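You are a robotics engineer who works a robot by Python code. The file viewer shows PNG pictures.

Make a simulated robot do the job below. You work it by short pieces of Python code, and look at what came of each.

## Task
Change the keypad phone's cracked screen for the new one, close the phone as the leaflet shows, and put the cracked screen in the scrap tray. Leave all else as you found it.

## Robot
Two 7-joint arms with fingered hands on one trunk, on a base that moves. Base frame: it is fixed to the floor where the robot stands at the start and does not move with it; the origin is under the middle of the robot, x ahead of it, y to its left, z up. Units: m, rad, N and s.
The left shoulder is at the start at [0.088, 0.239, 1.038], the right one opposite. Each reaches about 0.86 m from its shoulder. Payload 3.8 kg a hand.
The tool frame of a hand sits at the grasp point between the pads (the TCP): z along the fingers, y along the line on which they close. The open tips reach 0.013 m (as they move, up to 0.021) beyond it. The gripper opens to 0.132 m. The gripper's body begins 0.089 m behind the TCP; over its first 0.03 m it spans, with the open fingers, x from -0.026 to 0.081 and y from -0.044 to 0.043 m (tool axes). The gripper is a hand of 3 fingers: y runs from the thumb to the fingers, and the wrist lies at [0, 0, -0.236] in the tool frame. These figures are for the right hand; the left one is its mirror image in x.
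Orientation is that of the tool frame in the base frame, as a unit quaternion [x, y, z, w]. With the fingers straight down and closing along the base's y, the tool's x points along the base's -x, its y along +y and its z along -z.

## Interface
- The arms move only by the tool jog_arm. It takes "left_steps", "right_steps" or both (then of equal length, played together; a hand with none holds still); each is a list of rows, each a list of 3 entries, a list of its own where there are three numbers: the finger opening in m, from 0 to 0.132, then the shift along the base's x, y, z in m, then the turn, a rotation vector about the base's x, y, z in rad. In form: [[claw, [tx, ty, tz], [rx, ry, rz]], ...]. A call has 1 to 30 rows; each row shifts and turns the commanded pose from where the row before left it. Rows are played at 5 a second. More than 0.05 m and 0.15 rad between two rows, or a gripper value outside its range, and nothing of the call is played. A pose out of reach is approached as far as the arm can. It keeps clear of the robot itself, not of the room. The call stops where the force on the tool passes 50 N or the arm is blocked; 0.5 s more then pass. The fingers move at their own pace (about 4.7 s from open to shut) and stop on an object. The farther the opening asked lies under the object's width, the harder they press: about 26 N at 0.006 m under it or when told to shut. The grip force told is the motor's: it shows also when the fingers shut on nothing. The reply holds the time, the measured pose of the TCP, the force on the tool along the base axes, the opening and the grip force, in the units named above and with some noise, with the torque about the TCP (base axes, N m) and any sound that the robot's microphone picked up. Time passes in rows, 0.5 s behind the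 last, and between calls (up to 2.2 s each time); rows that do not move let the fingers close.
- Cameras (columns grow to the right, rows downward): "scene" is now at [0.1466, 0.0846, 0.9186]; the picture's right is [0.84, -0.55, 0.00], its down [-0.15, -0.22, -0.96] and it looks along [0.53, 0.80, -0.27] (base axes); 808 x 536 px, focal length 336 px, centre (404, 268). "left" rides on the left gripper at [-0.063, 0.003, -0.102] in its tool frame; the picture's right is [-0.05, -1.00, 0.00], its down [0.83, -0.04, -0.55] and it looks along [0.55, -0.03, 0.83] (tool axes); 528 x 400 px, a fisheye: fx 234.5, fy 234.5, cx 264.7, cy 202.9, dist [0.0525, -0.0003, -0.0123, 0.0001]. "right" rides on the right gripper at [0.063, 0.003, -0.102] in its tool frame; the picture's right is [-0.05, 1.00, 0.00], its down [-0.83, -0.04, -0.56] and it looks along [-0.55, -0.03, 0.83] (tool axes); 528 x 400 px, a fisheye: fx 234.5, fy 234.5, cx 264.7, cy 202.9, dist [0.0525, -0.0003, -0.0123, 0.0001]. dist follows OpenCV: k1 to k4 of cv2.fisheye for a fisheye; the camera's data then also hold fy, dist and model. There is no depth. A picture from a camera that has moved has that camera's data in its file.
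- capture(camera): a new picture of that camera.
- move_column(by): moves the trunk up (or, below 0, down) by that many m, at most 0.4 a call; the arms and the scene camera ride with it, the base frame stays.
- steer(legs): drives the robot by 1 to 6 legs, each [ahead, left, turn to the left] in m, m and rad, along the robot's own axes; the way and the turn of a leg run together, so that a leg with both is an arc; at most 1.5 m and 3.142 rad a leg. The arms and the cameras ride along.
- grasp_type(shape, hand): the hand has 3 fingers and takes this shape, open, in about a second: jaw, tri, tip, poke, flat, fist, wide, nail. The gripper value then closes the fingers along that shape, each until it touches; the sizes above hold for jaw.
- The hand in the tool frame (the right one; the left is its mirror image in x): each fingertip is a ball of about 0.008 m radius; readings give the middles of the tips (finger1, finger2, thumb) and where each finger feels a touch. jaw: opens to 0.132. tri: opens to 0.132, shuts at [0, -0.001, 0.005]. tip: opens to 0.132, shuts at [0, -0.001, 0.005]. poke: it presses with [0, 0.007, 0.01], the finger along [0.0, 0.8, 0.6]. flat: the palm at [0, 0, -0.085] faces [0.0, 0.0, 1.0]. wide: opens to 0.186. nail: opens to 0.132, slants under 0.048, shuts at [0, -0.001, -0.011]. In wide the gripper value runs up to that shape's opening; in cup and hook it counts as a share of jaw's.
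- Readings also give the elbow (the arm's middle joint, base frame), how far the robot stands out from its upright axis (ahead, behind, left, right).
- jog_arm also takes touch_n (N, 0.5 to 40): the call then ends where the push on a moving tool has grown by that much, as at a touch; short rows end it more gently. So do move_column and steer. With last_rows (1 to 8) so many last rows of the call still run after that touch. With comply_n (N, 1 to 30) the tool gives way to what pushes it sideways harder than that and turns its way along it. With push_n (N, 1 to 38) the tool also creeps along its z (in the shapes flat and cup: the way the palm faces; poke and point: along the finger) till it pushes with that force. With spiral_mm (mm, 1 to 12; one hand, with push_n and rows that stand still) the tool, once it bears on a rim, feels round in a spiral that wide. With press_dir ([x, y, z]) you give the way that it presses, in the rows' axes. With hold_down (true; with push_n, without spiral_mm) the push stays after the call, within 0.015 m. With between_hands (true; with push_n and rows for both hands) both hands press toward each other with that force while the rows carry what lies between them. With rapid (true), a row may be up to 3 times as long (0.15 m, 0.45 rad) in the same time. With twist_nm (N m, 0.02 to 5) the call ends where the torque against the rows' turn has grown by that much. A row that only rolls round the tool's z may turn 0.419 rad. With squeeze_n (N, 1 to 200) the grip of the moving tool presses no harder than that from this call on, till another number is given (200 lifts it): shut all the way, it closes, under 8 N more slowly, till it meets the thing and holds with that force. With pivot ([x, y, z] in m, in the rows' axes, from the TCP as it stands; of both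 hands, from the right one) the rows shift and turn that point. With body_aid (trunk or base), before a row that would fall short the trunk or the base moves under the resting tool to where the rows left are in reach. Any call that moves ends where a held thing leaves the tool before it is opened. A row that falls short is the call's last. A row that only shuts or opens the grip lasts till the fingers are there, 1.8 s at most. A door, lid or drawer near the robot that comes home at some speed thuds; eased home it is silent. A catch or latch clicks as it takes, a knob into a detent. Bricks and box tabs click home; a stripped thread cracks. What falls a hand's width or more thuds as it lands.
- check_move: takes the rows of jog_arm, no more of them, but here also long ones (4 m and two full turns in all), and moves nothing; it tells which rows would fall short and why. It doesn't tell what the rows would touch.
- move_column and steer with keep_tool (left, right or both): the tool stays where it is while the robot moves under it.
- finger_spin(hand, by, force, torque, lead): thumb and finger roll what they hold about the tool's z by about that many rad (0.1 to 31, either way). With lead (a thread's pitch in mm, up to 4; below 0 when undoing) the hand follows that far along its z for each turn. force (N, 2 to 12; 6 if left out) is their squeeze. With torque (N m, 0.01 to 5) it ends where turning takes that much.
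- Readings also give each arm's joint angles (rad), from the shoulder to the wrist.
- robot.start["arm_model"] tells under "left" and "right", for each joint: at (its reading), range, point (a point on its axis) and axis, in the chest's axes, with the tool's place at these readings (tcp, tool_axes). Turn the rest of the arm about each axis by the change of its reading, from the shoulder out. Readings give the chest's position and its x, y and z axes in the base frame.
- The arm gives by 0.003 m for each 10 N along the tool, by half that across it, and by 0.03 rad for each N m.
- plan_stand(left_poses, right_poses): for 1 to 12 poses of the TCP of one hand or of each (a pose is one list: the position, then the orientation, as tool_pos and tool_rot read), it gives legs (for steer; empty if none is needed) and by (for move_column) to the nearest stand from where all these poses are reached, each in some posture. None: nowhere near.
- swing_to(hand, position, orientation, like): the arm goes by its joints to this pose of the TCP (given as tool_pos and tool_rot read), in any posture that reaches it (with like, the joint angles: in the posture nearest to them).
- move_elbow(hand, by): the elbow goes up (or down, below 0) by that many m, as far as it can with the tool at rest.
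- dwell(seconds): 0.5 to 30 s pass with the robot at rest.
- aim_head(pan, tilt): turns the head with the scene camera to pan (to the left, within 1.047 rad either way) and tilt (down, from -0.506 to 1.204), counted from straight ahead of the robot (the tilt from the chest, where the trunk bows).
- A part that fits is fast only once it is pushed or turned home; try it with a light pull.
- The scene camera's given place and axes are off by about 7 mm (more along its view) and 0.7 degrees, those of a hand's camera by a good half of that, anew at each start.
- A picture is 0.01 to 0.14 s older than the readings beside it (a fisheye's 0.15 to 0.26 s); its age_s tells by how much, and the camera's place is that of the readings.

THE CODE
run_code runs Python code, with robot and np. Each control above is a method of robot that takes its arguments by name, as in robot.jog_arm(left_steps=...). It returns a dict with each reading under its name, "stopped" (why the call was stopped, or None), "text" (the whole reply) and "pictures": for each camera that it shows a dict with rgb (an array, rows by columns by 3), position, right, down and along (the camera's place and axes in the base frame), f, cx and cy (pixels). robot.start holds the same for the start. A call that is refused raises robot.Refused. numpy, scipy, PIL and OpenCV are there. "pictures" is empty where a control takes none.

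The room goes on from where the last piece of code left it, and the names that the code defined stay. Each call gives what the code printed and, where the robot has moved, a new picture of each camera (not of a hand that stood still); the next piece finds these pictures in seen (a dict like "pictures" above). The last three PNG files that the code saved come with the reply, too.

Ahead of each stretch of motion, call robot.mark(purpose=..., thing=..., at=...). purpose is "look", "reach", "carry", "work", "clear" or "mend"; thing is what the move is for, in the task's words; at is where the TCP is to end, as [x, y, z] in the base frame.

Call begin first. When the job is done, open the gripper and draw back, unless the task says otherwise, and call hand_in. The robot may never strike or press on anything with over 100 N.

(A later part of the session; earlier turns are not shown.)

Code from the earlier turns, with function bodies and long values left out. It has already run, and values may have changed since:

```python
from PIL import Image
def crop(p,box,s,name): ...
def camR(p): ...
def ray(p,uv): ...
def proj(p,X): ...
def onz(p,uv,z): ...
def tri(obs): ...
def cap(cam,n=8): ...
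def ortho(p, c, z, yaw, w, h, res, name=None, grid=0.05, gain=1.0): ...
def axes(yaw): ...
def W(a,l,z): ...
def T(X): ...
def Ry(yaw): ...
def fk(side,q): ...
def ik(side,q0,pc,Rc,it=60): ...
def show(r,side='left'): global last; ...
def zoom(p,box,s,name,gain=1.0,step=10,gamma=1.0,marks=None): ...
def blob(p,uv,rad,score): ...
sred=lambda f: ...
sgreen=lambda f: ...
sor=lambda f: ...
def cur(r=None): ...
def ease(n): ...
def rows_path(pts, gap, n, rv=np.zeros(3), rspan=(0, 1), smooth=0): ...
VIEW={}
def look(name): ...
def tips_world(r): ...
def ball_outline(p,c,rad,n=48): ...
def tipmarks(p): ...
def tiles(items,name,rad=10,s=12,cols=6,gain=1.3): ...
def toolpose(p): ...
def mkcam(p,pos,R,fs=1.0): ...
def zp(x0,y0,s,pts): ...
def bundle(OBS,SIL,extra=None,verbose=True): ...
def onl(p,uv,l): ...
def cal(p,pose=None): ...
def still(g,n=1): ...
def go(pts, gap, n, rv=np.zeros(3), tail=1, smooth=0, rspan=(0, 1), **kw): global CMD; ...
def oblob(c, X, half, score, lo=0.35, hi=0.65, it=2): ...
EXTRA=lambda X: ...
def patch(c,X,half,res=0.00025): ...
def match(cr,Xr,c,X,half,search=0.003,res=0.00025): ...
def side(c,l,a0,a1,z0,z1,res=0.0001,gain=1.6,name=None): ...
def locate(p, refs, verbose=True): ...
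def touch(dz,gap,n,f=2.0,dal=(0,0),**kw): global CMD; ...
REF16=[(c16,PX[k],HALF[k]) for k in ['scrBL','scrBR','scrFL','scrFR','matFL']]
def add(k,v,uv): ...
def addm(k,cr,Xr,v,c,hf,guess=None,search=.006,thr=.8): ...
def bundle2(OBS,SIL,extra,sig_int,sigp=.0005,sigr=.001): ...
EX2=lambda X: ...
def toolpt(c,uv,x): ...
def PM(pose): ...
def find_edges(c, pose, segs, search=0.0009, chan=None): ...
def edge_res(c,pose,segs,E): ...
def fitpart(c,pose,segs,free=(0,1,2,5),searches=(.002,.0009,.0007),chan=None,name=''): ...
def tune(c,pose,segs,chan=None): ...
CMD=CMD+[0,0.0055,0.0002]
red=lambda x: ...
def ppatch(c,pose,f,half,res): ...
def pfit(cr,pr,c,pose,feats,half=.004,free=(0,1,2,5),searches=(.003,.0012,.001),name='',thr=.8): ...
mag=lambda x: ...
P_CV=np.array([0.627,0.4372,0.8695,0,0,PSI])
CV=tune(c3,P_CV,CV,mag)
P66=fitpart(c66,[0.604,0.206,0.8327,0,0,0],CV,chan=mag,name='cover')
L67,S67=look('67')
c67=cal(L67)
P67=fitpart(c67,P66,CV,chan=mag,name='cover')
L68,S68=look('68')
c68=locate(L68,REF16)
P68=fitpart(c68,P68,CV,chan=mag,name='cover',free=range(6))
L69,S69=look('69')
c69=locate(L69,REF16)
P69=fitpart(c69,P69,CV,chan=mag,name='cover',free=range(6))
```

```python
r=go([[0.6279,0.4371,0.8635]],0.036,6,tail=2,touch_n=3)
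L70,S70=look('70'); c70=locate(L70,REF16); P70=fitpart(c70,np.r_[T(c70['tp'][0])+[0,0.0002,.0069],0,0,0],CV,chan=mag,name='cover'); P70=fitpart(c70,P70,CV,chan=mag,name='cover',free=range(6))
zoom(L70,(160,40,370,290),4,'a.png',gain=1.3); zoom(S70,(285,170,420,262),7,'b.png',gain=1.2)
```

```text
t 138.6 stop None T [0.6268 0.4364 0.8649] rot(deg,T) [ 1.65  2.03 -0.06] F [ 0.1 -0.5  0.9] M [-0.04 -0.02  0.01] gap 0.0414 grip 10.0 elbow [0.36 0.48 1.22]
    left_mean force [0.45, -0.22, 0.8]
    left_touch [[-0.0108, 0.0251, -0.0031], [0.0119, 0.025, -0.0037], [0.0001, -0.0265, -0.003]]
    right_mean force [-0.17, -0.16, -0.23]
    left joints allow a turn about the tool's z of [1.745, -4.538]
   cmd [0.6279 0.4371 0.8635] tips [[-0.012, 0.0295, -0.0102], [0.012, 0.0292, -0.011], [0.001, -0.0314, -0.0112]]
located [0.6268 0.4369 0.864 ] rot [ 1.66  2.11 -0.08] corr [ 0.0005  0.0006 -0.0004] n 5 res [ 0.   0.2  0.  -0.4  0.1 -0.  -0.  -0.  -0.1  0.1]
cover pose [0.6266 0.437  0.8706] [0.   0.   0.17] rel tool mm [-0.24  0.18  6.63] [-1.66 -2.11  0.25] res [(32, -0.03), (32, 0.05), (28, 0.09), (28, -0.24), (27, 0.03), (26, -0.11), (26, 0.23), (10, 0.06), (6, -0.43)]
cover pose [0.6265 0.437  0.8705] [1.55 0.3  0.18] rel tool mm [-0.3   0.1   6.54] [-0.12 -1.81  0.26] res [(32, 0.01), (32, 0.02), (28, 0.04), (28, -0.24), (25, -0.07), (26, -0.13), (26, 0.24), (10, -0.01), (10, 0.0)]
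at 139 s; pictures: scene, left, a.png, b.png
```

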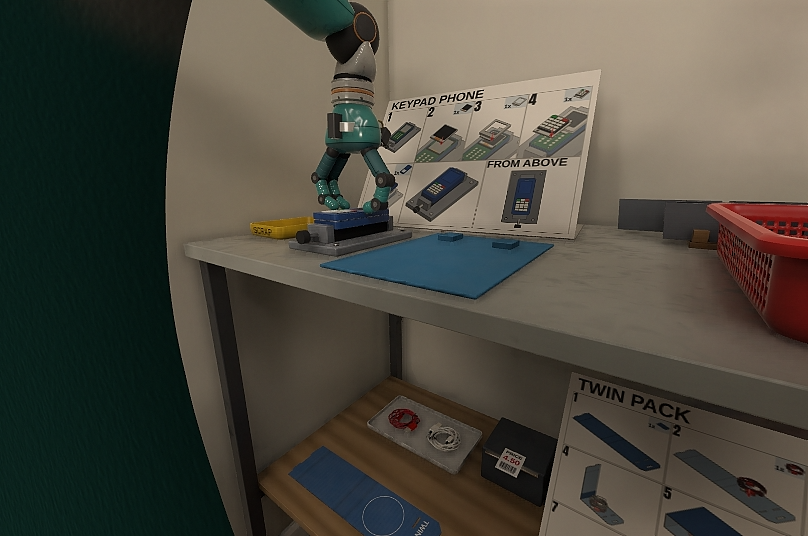

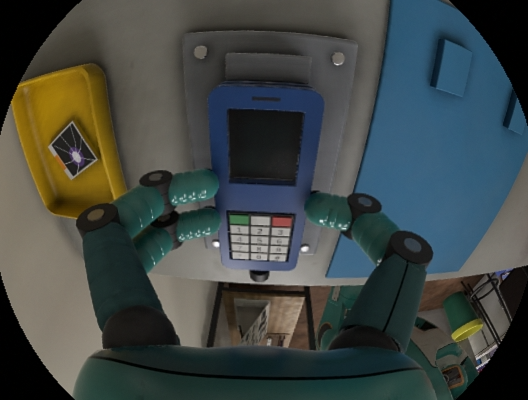

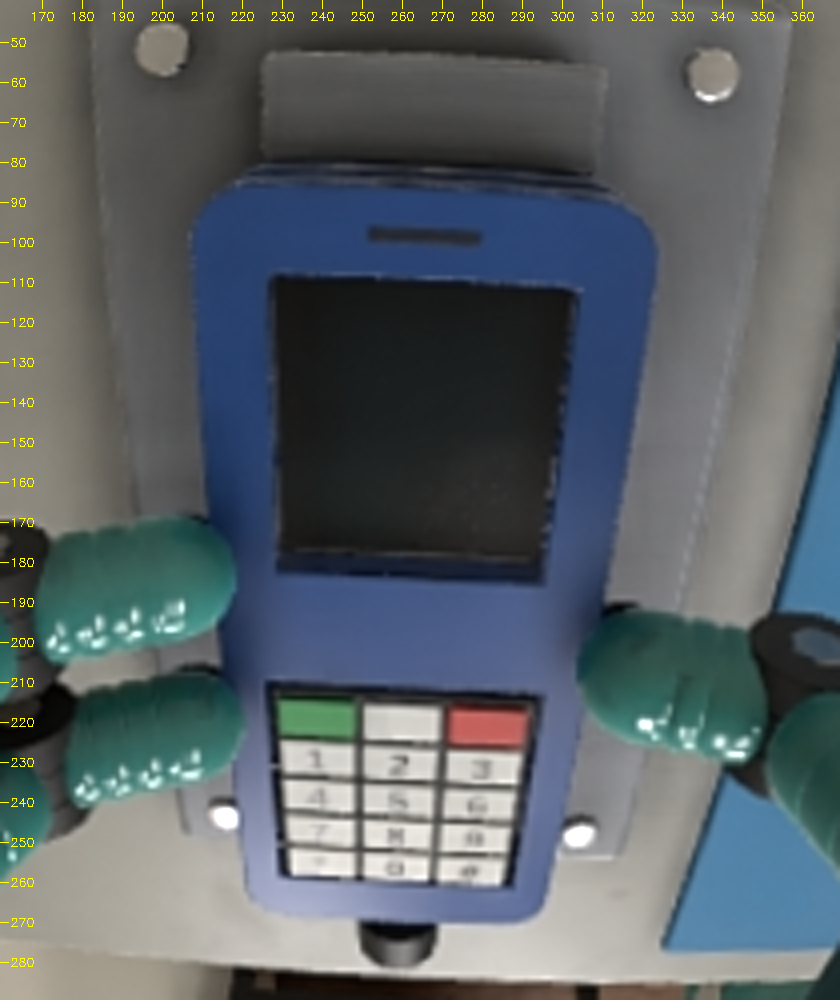

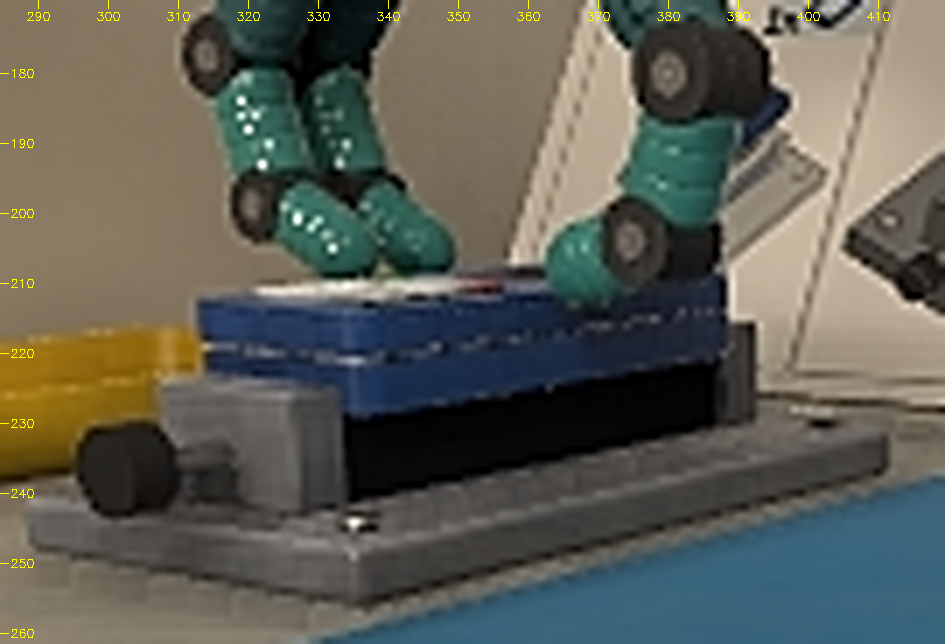

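```python
robot.mark(purpose='work',thing='front cover',at=[float(x) for x in W(0.628,0.4372,0.862)])
r=go([[0.6281,0.4372,0.8585]],0.036,5,rv=W(np.radians(-0.8),np.radians(-0.5),0),tail=2,touch_n=12)
L71,S71=look('71'); c71=locate(L71,REF16); P71=fitpart(c71,P_CV,CV,chan=mag,name='cover'); P71=fitpart(c71,P71,CV,chan=mag,name='cover',free=range(6))
zoom(L71,(160,40,370,290),4,'a.png',gain=1.3)
Image.fromarray(np.vstack([zoom(VIEW[k][1],(305,195,395,232),12,None,gain=1.4,gamma=.8) for k in ('2','71')])).save('b.png')
```

```text
t 140.2 stop None T [0.6275 0.4376 0.8616] rot(deg,T) [ 0.99  1.57 -0.19] F [ 1.  -0.3  7.8] M [0.08 0.04 0.01] gap 0.0409 grip 9.9 elbow [0.37 0.48 1.22]
    left_mean force [1.52, 0.7, 8.2]
    left_touch [[-0.0118, 0.0247, -0.0033], [0.0117, 0.0241, -0.0039], [0.0004, -0.0256, -0.0024]]
    right_mean force [-0.52, 0.47, 0.44]
    left joints allow a turn about the tool's z of [1.745, -4.538]
    heard snap
   cmd [0.6281 0.4372 0.8585] tips [[-0.012, 0.0295, -0.0102], [0.012, 0.0292, -0.011], [0.0002, -0.0317, -0.0109]]
located [0.6274 0.437  0.8626] rot [ 0.94  1.57 -0.15] corr [-0.0002 -0.0006  0.0006] n 5 res [ 0.1  0.4  0.  -0.2 -0.3 -0.   0.1  0.   0.   0. ]
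cover pose [0.6271 0.437  0.8693] [ 0.    0.   -0.07] rel tool mm [-0.32 -0.    6.75] [-0.94 -1.57  0.08] res [(32, -0.05), (32, 0.03), (28, 0.06), (28, -0.13), (32, 0.0), (26, -0.08), (26, 0.09), (8, -0.04), (10, 0.24)]
cover pose [0.6271 0.437  0.8694] [-0.08 -0.04 -0.07] rel tool mm [-0.32 -0.    6.78] [-1.01 -1.62  0.08] res [(32, -0.06), (32, 0.04), (28, 0.07), (28, -0.11), (32, -0.01), (26, -0.09), (26, 0.1), (8, 0.01), (10, 0.19)]
at 140 s; pictures: scene, a.png, b.png
```

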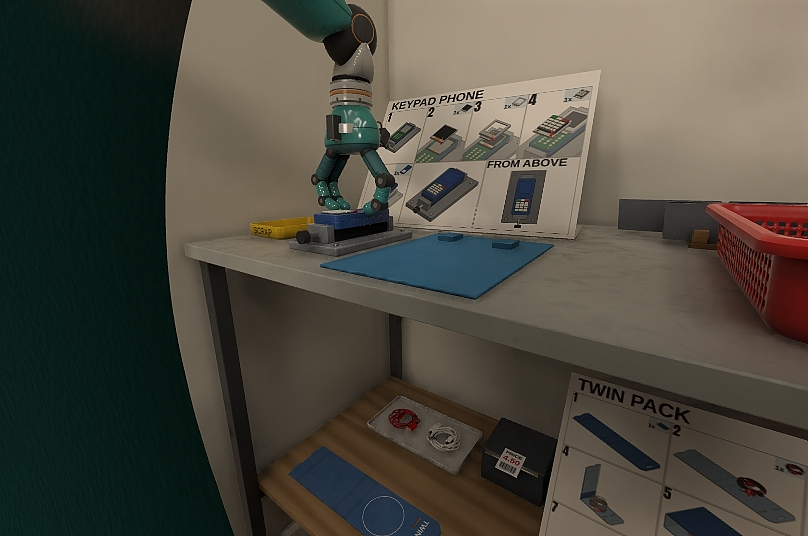

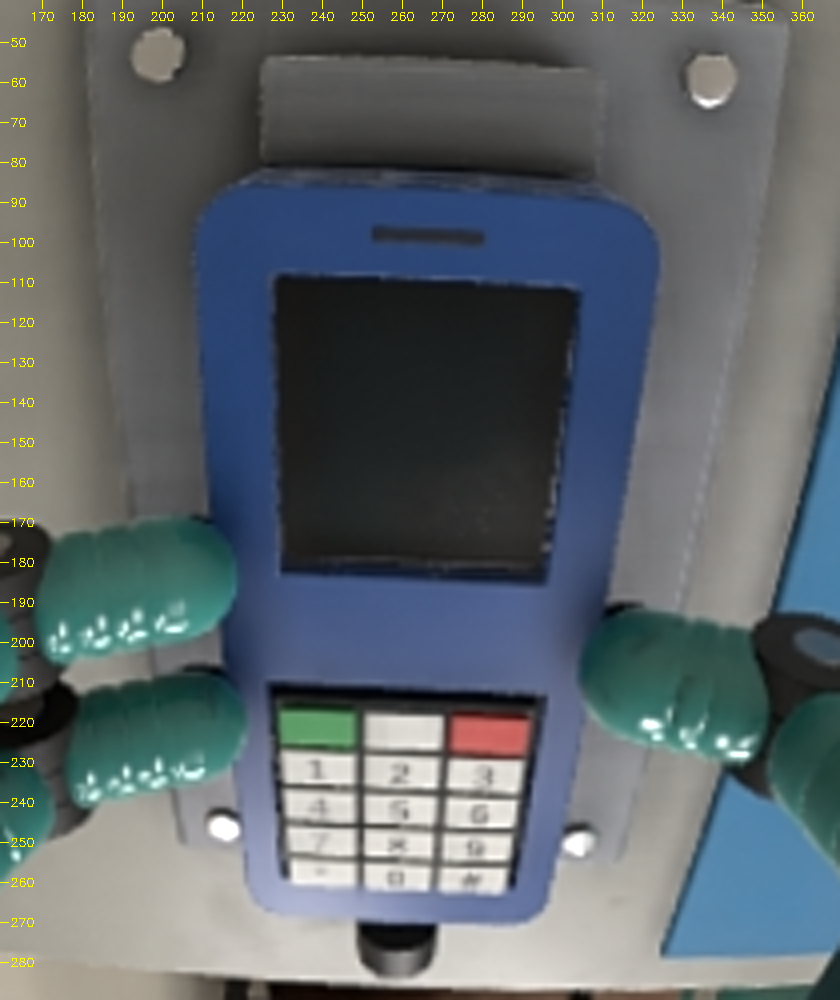

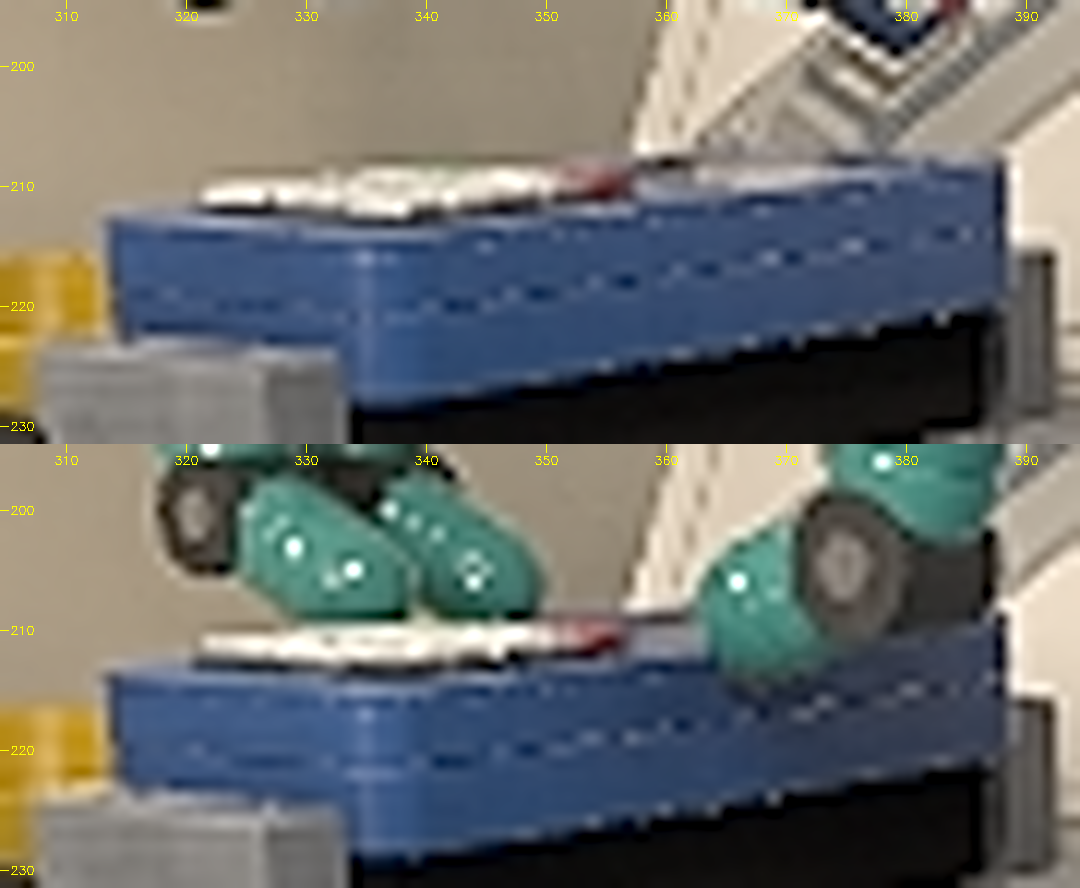

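```python
robot.mark(purpose='work',thing='front cover',at=[float(x) for x in W(0.628,0.4372,0.8632)])
r=go([[0.6281,0.4372,0.8633]],0.036,3,tail=4)
L72,S72=look('72'); c72=locate(L72,REF16); P72=fitpart(c72,P_CV,CV,chan=mag,name='cover'); P72=fitpart(c72,P72,CV,chan=mag,name='cover',free=range(6))
Image.fromarray(np.vstack([zoom(VIEW[k][1],(305,195,395,232),12,None,gain=1.4,gamma=.8) for k in ('71','72')])).save('b.png')
```

```text
t 141.7 stop None T [0.6274 0.4377 0.8621] rot(deg,T) [ 0.8   1.83 -0.19] F [ 0.6 -0.4 -0.7] M [0.09 0.05 0.03] gap 0.0449 grip 9.8 elbow [0.37 0.48 1.22]
    left_mean force [0.23, 0.13, -1.62]
    left_touch [[-0.0109, 0.0255, -0.0033], [0.0114, 0.0257, -0.0041], [0.0003, -0.026, -0.0033]]
    right_mean force [-0.1, 0.0, -0.04]
    left joints allow a turn about the tool's z of [1.745, -4.538]
   cmd [0.6281 0.4372 0.8633] tips [[-0.012, 0.0295, -0.0102], [0.012, 0.0292, -0.011], [0.0002, -0.0317, -0.0109]]
located [0.6274 0.4372 0.863 ] rot [ 0.76  1.92 -0.16] corr [0.     0.0001 0.0007] n 5 res [-0.   0.4  0.1 -0.2 -0.2 -0.  -0.   0.1  0.1 -0.1]
cover pose [0.6272 0.437  0.8694] [ 0.    0.   -0.11] rel tool mm [-0.27 -0.16  6.37] [-0.76 -1.92  0.05] res [(32, -0.08), (32, 0.02), (28, 0.04), (28, -0.09), (32, 0.02), (26, -0.06), (26, 0.13), (10, -0.11), (10, 0.26)]
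cover pose [0.6271 0.437  0.8693] [ 0.55  0.18 -0.14] rel tool mm [-0.31 -0.19  6.33] [-0.21 -1.74  0.02] res [(32, -0.04), (32, -0.0), (28, 0.03), (28, -0.09), (32, 0.03), (26, -0.11), (26, 0.11), (10, -0.03), (7, 0.13)]
at 142 s; pictures: scene, left, b.png
```

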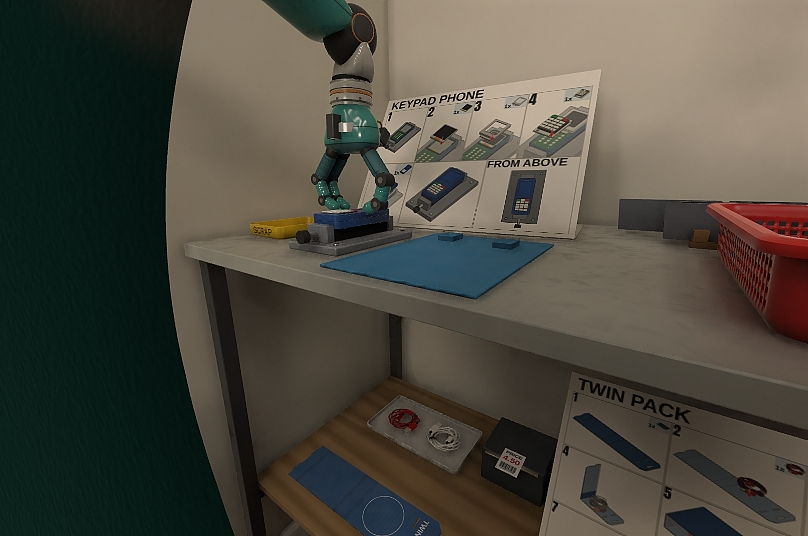

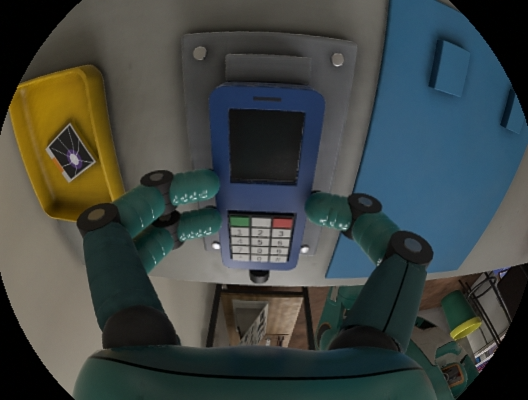

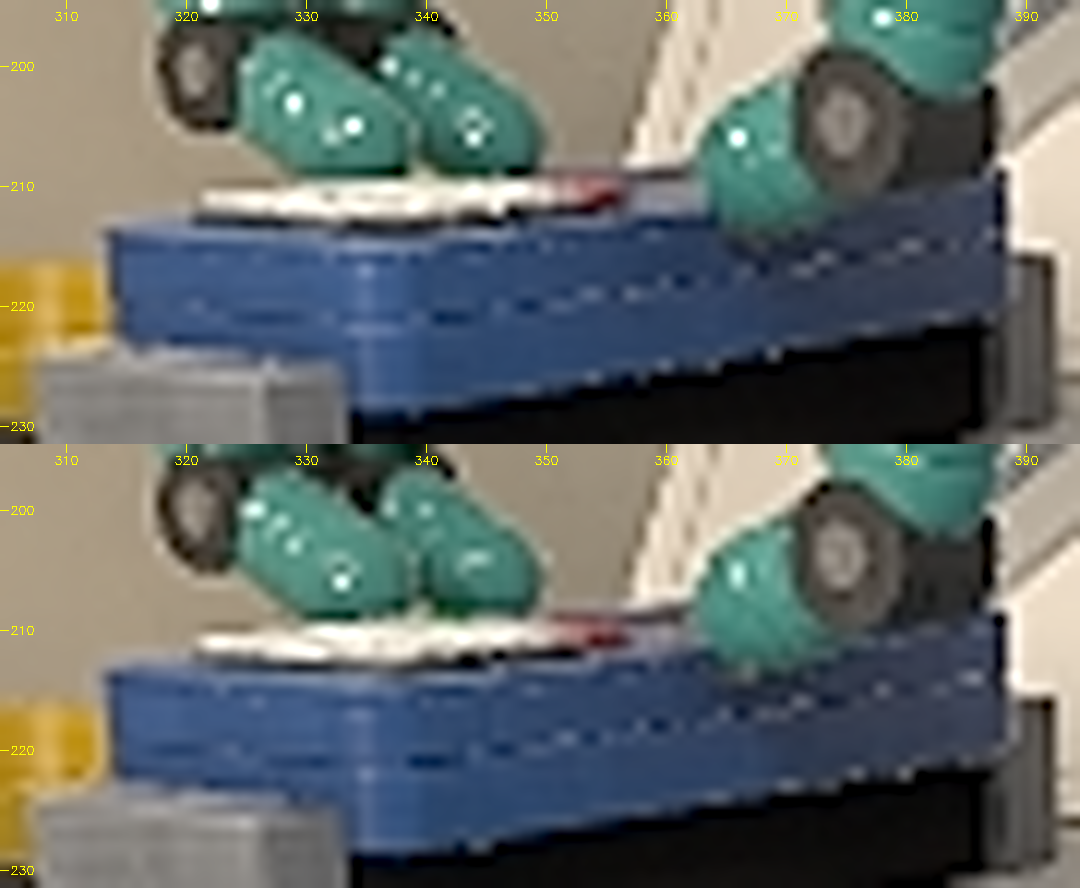

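```python
robot.mark(purpose='clear',thing='front cover',at=[float(x) for x in W(0.590,0.4372,0.975)])
r=robot.jog_arm(left_steps=still(0.053,2)); show(r)
g=[0.053,0.053,0.057,0.062,0.067,0.072,0.077,0.080,0.080]
r=go([[0.6281,0.4372,0.905],[0.590,0.4372,0.975]],g,9,rv=W(np.radians(-0.7),np.radians(-1.7),0),rspan=(.2,1),tail=2,smooth=2)
L73,S73=look('73'); c73=cal(L73)
zoom(L73,(120,20,420,220),4,'a.png',gain=1.3)
Image.fromarray(np.vstack([zoom(VIEW[k][1],(305,195,395,232),12,None,gain=1.4,gamma=.8) for k in ('1','73')])).save('b.png')
Image.fromarray(np.vstack([zoom(VIEW[k][1],(170,60,808,350),2,None,gain=1.2,step=0) for k in ('1','73')])).save('c.png')
```

```text
t 142.9 stop None T [0.6285 0.4376 0.8649] rot(deg,T) [ 0.67  1.74 -0.19] F [ 0.5 -0.7 -0.3] M [0.01 0.03 0.  ] gap 0.0519 grip 0.1 elbow [0.37 0.48 1.22]
    left_mean force [-0.08, 0.12, -0.76]
    right_mean force [-0.08, -0.05, -0.13]
    left joints allow a turn about the tool's z of [1.745, -4.538]
t 145.4 stop None T [0.5881 0.437  0.9754] rot(deg,T) [ 0.13  0.09 -0.19] F [0.  0.3 0.5] M [ 0.02  0.05 -0.02] gap 0.0788 grip 0.0 elbow [0.3  0.49 1.23]
    left_mean force [-0.23, -0.24, -0.24]
    right_mean force [-0.19, -0.03, 0.12]
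    left joints allow a turn about the tool's z of [1.745, -4.363]
   cmd [0.59   0.4372 0.975 ] tips [[-0.0123, 0.0485, 0.0051], [0.0117, 0.0479, 0.0064], [0.0002, -0.0493, 0.0044]]
at 145 s; pictures: scene, left, a.png, b.png, c.png
```

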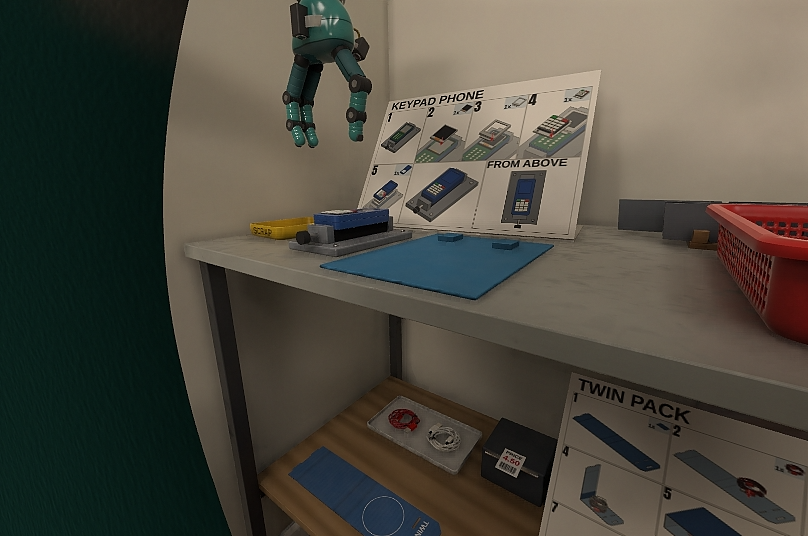

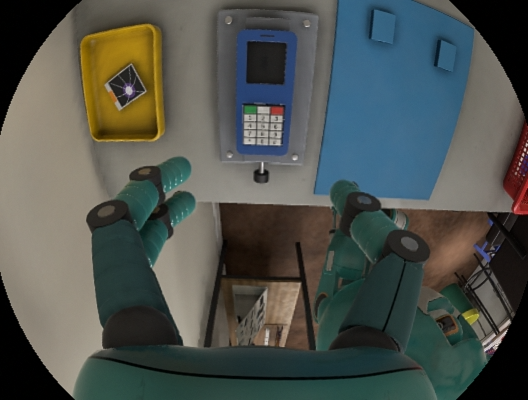

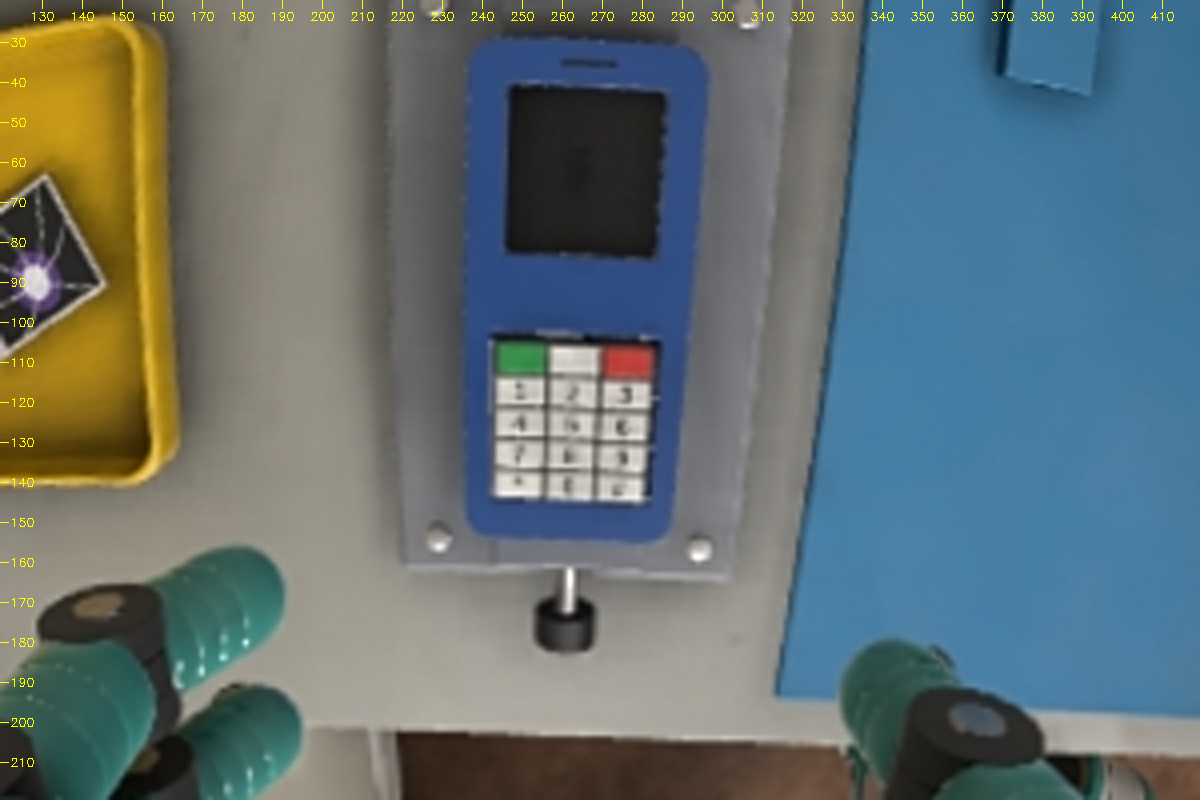

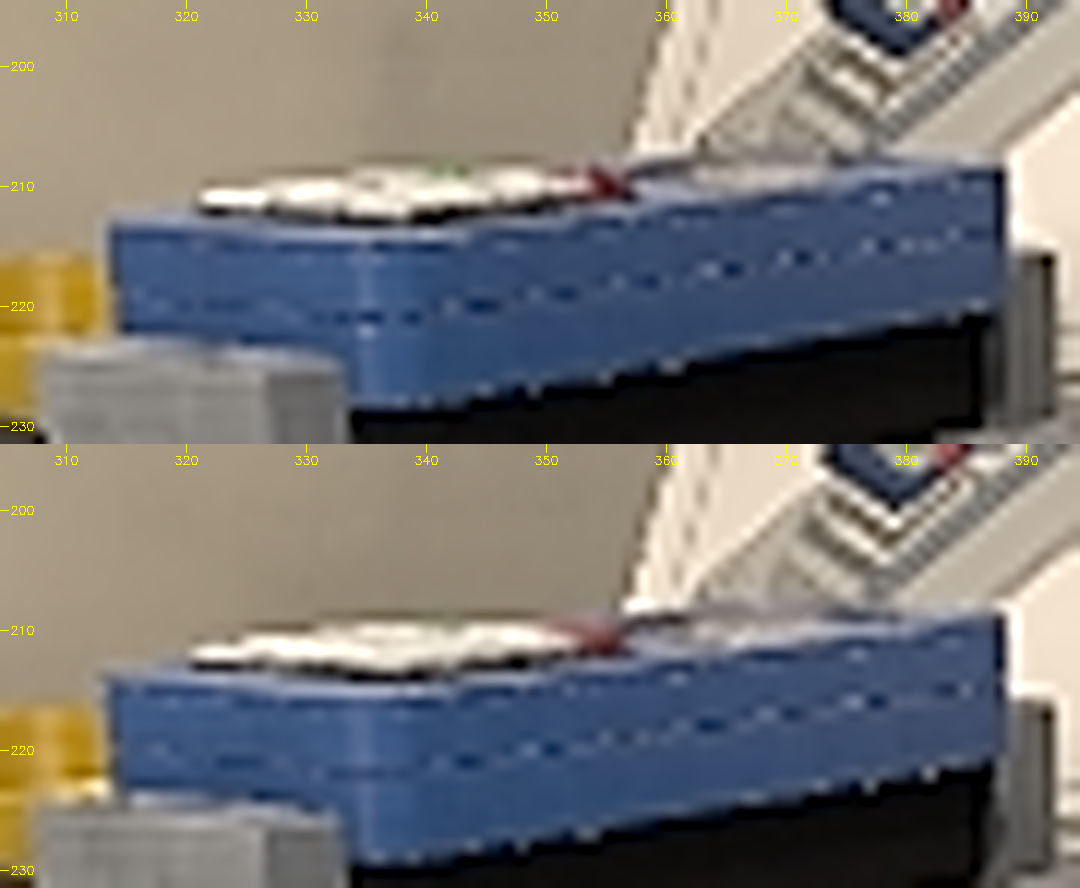

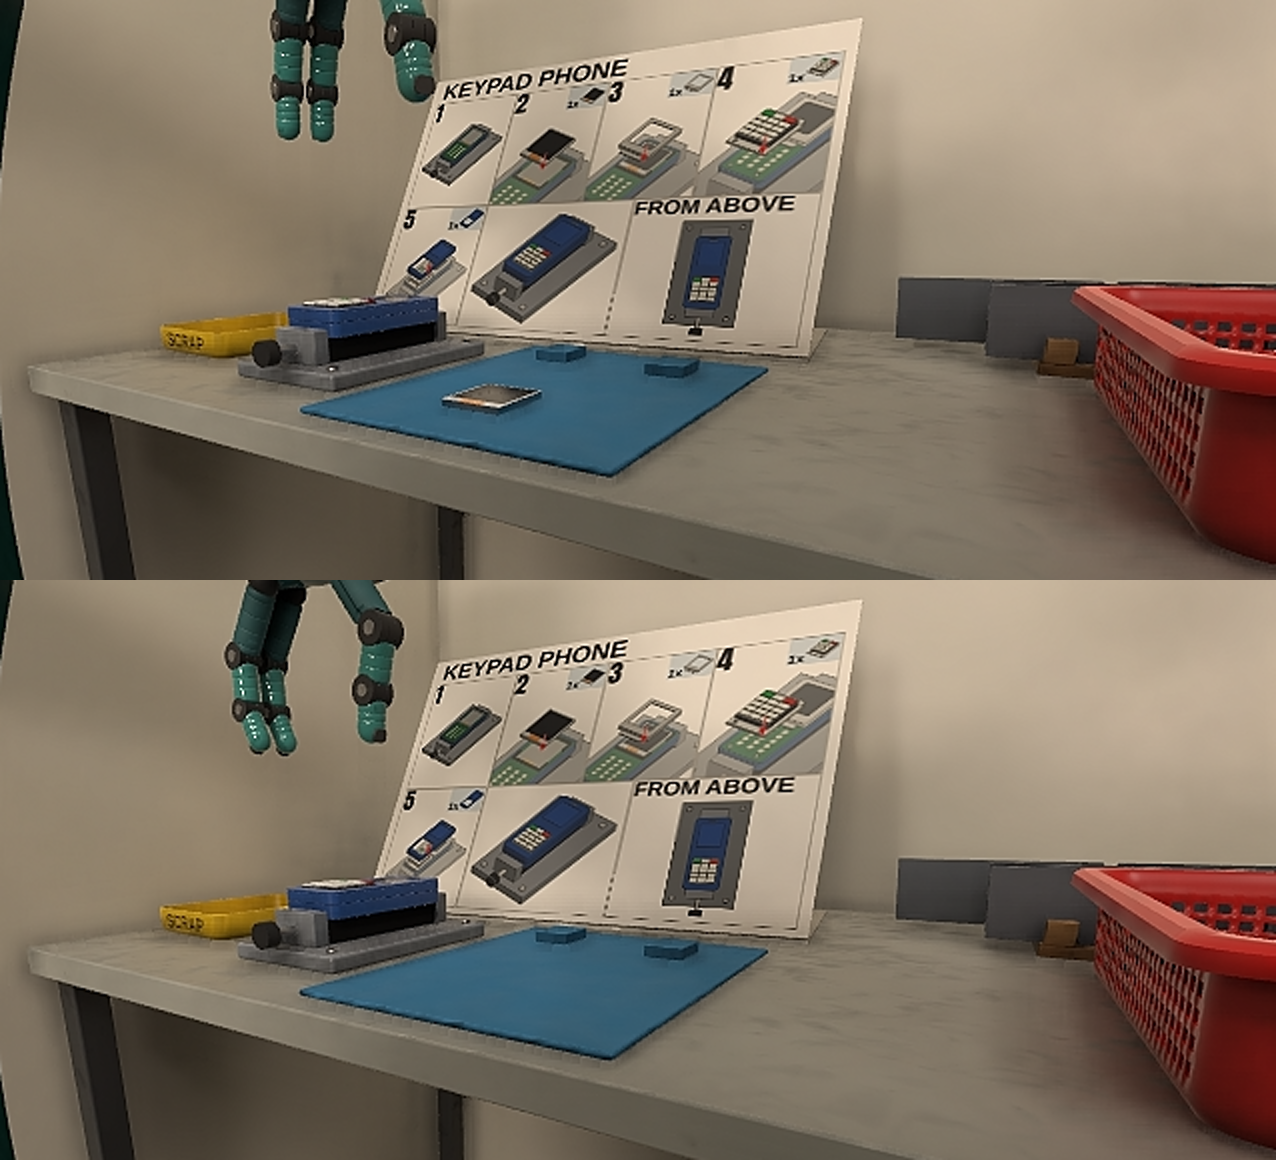

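Request:
hand_in()

```text
Handed in.
```

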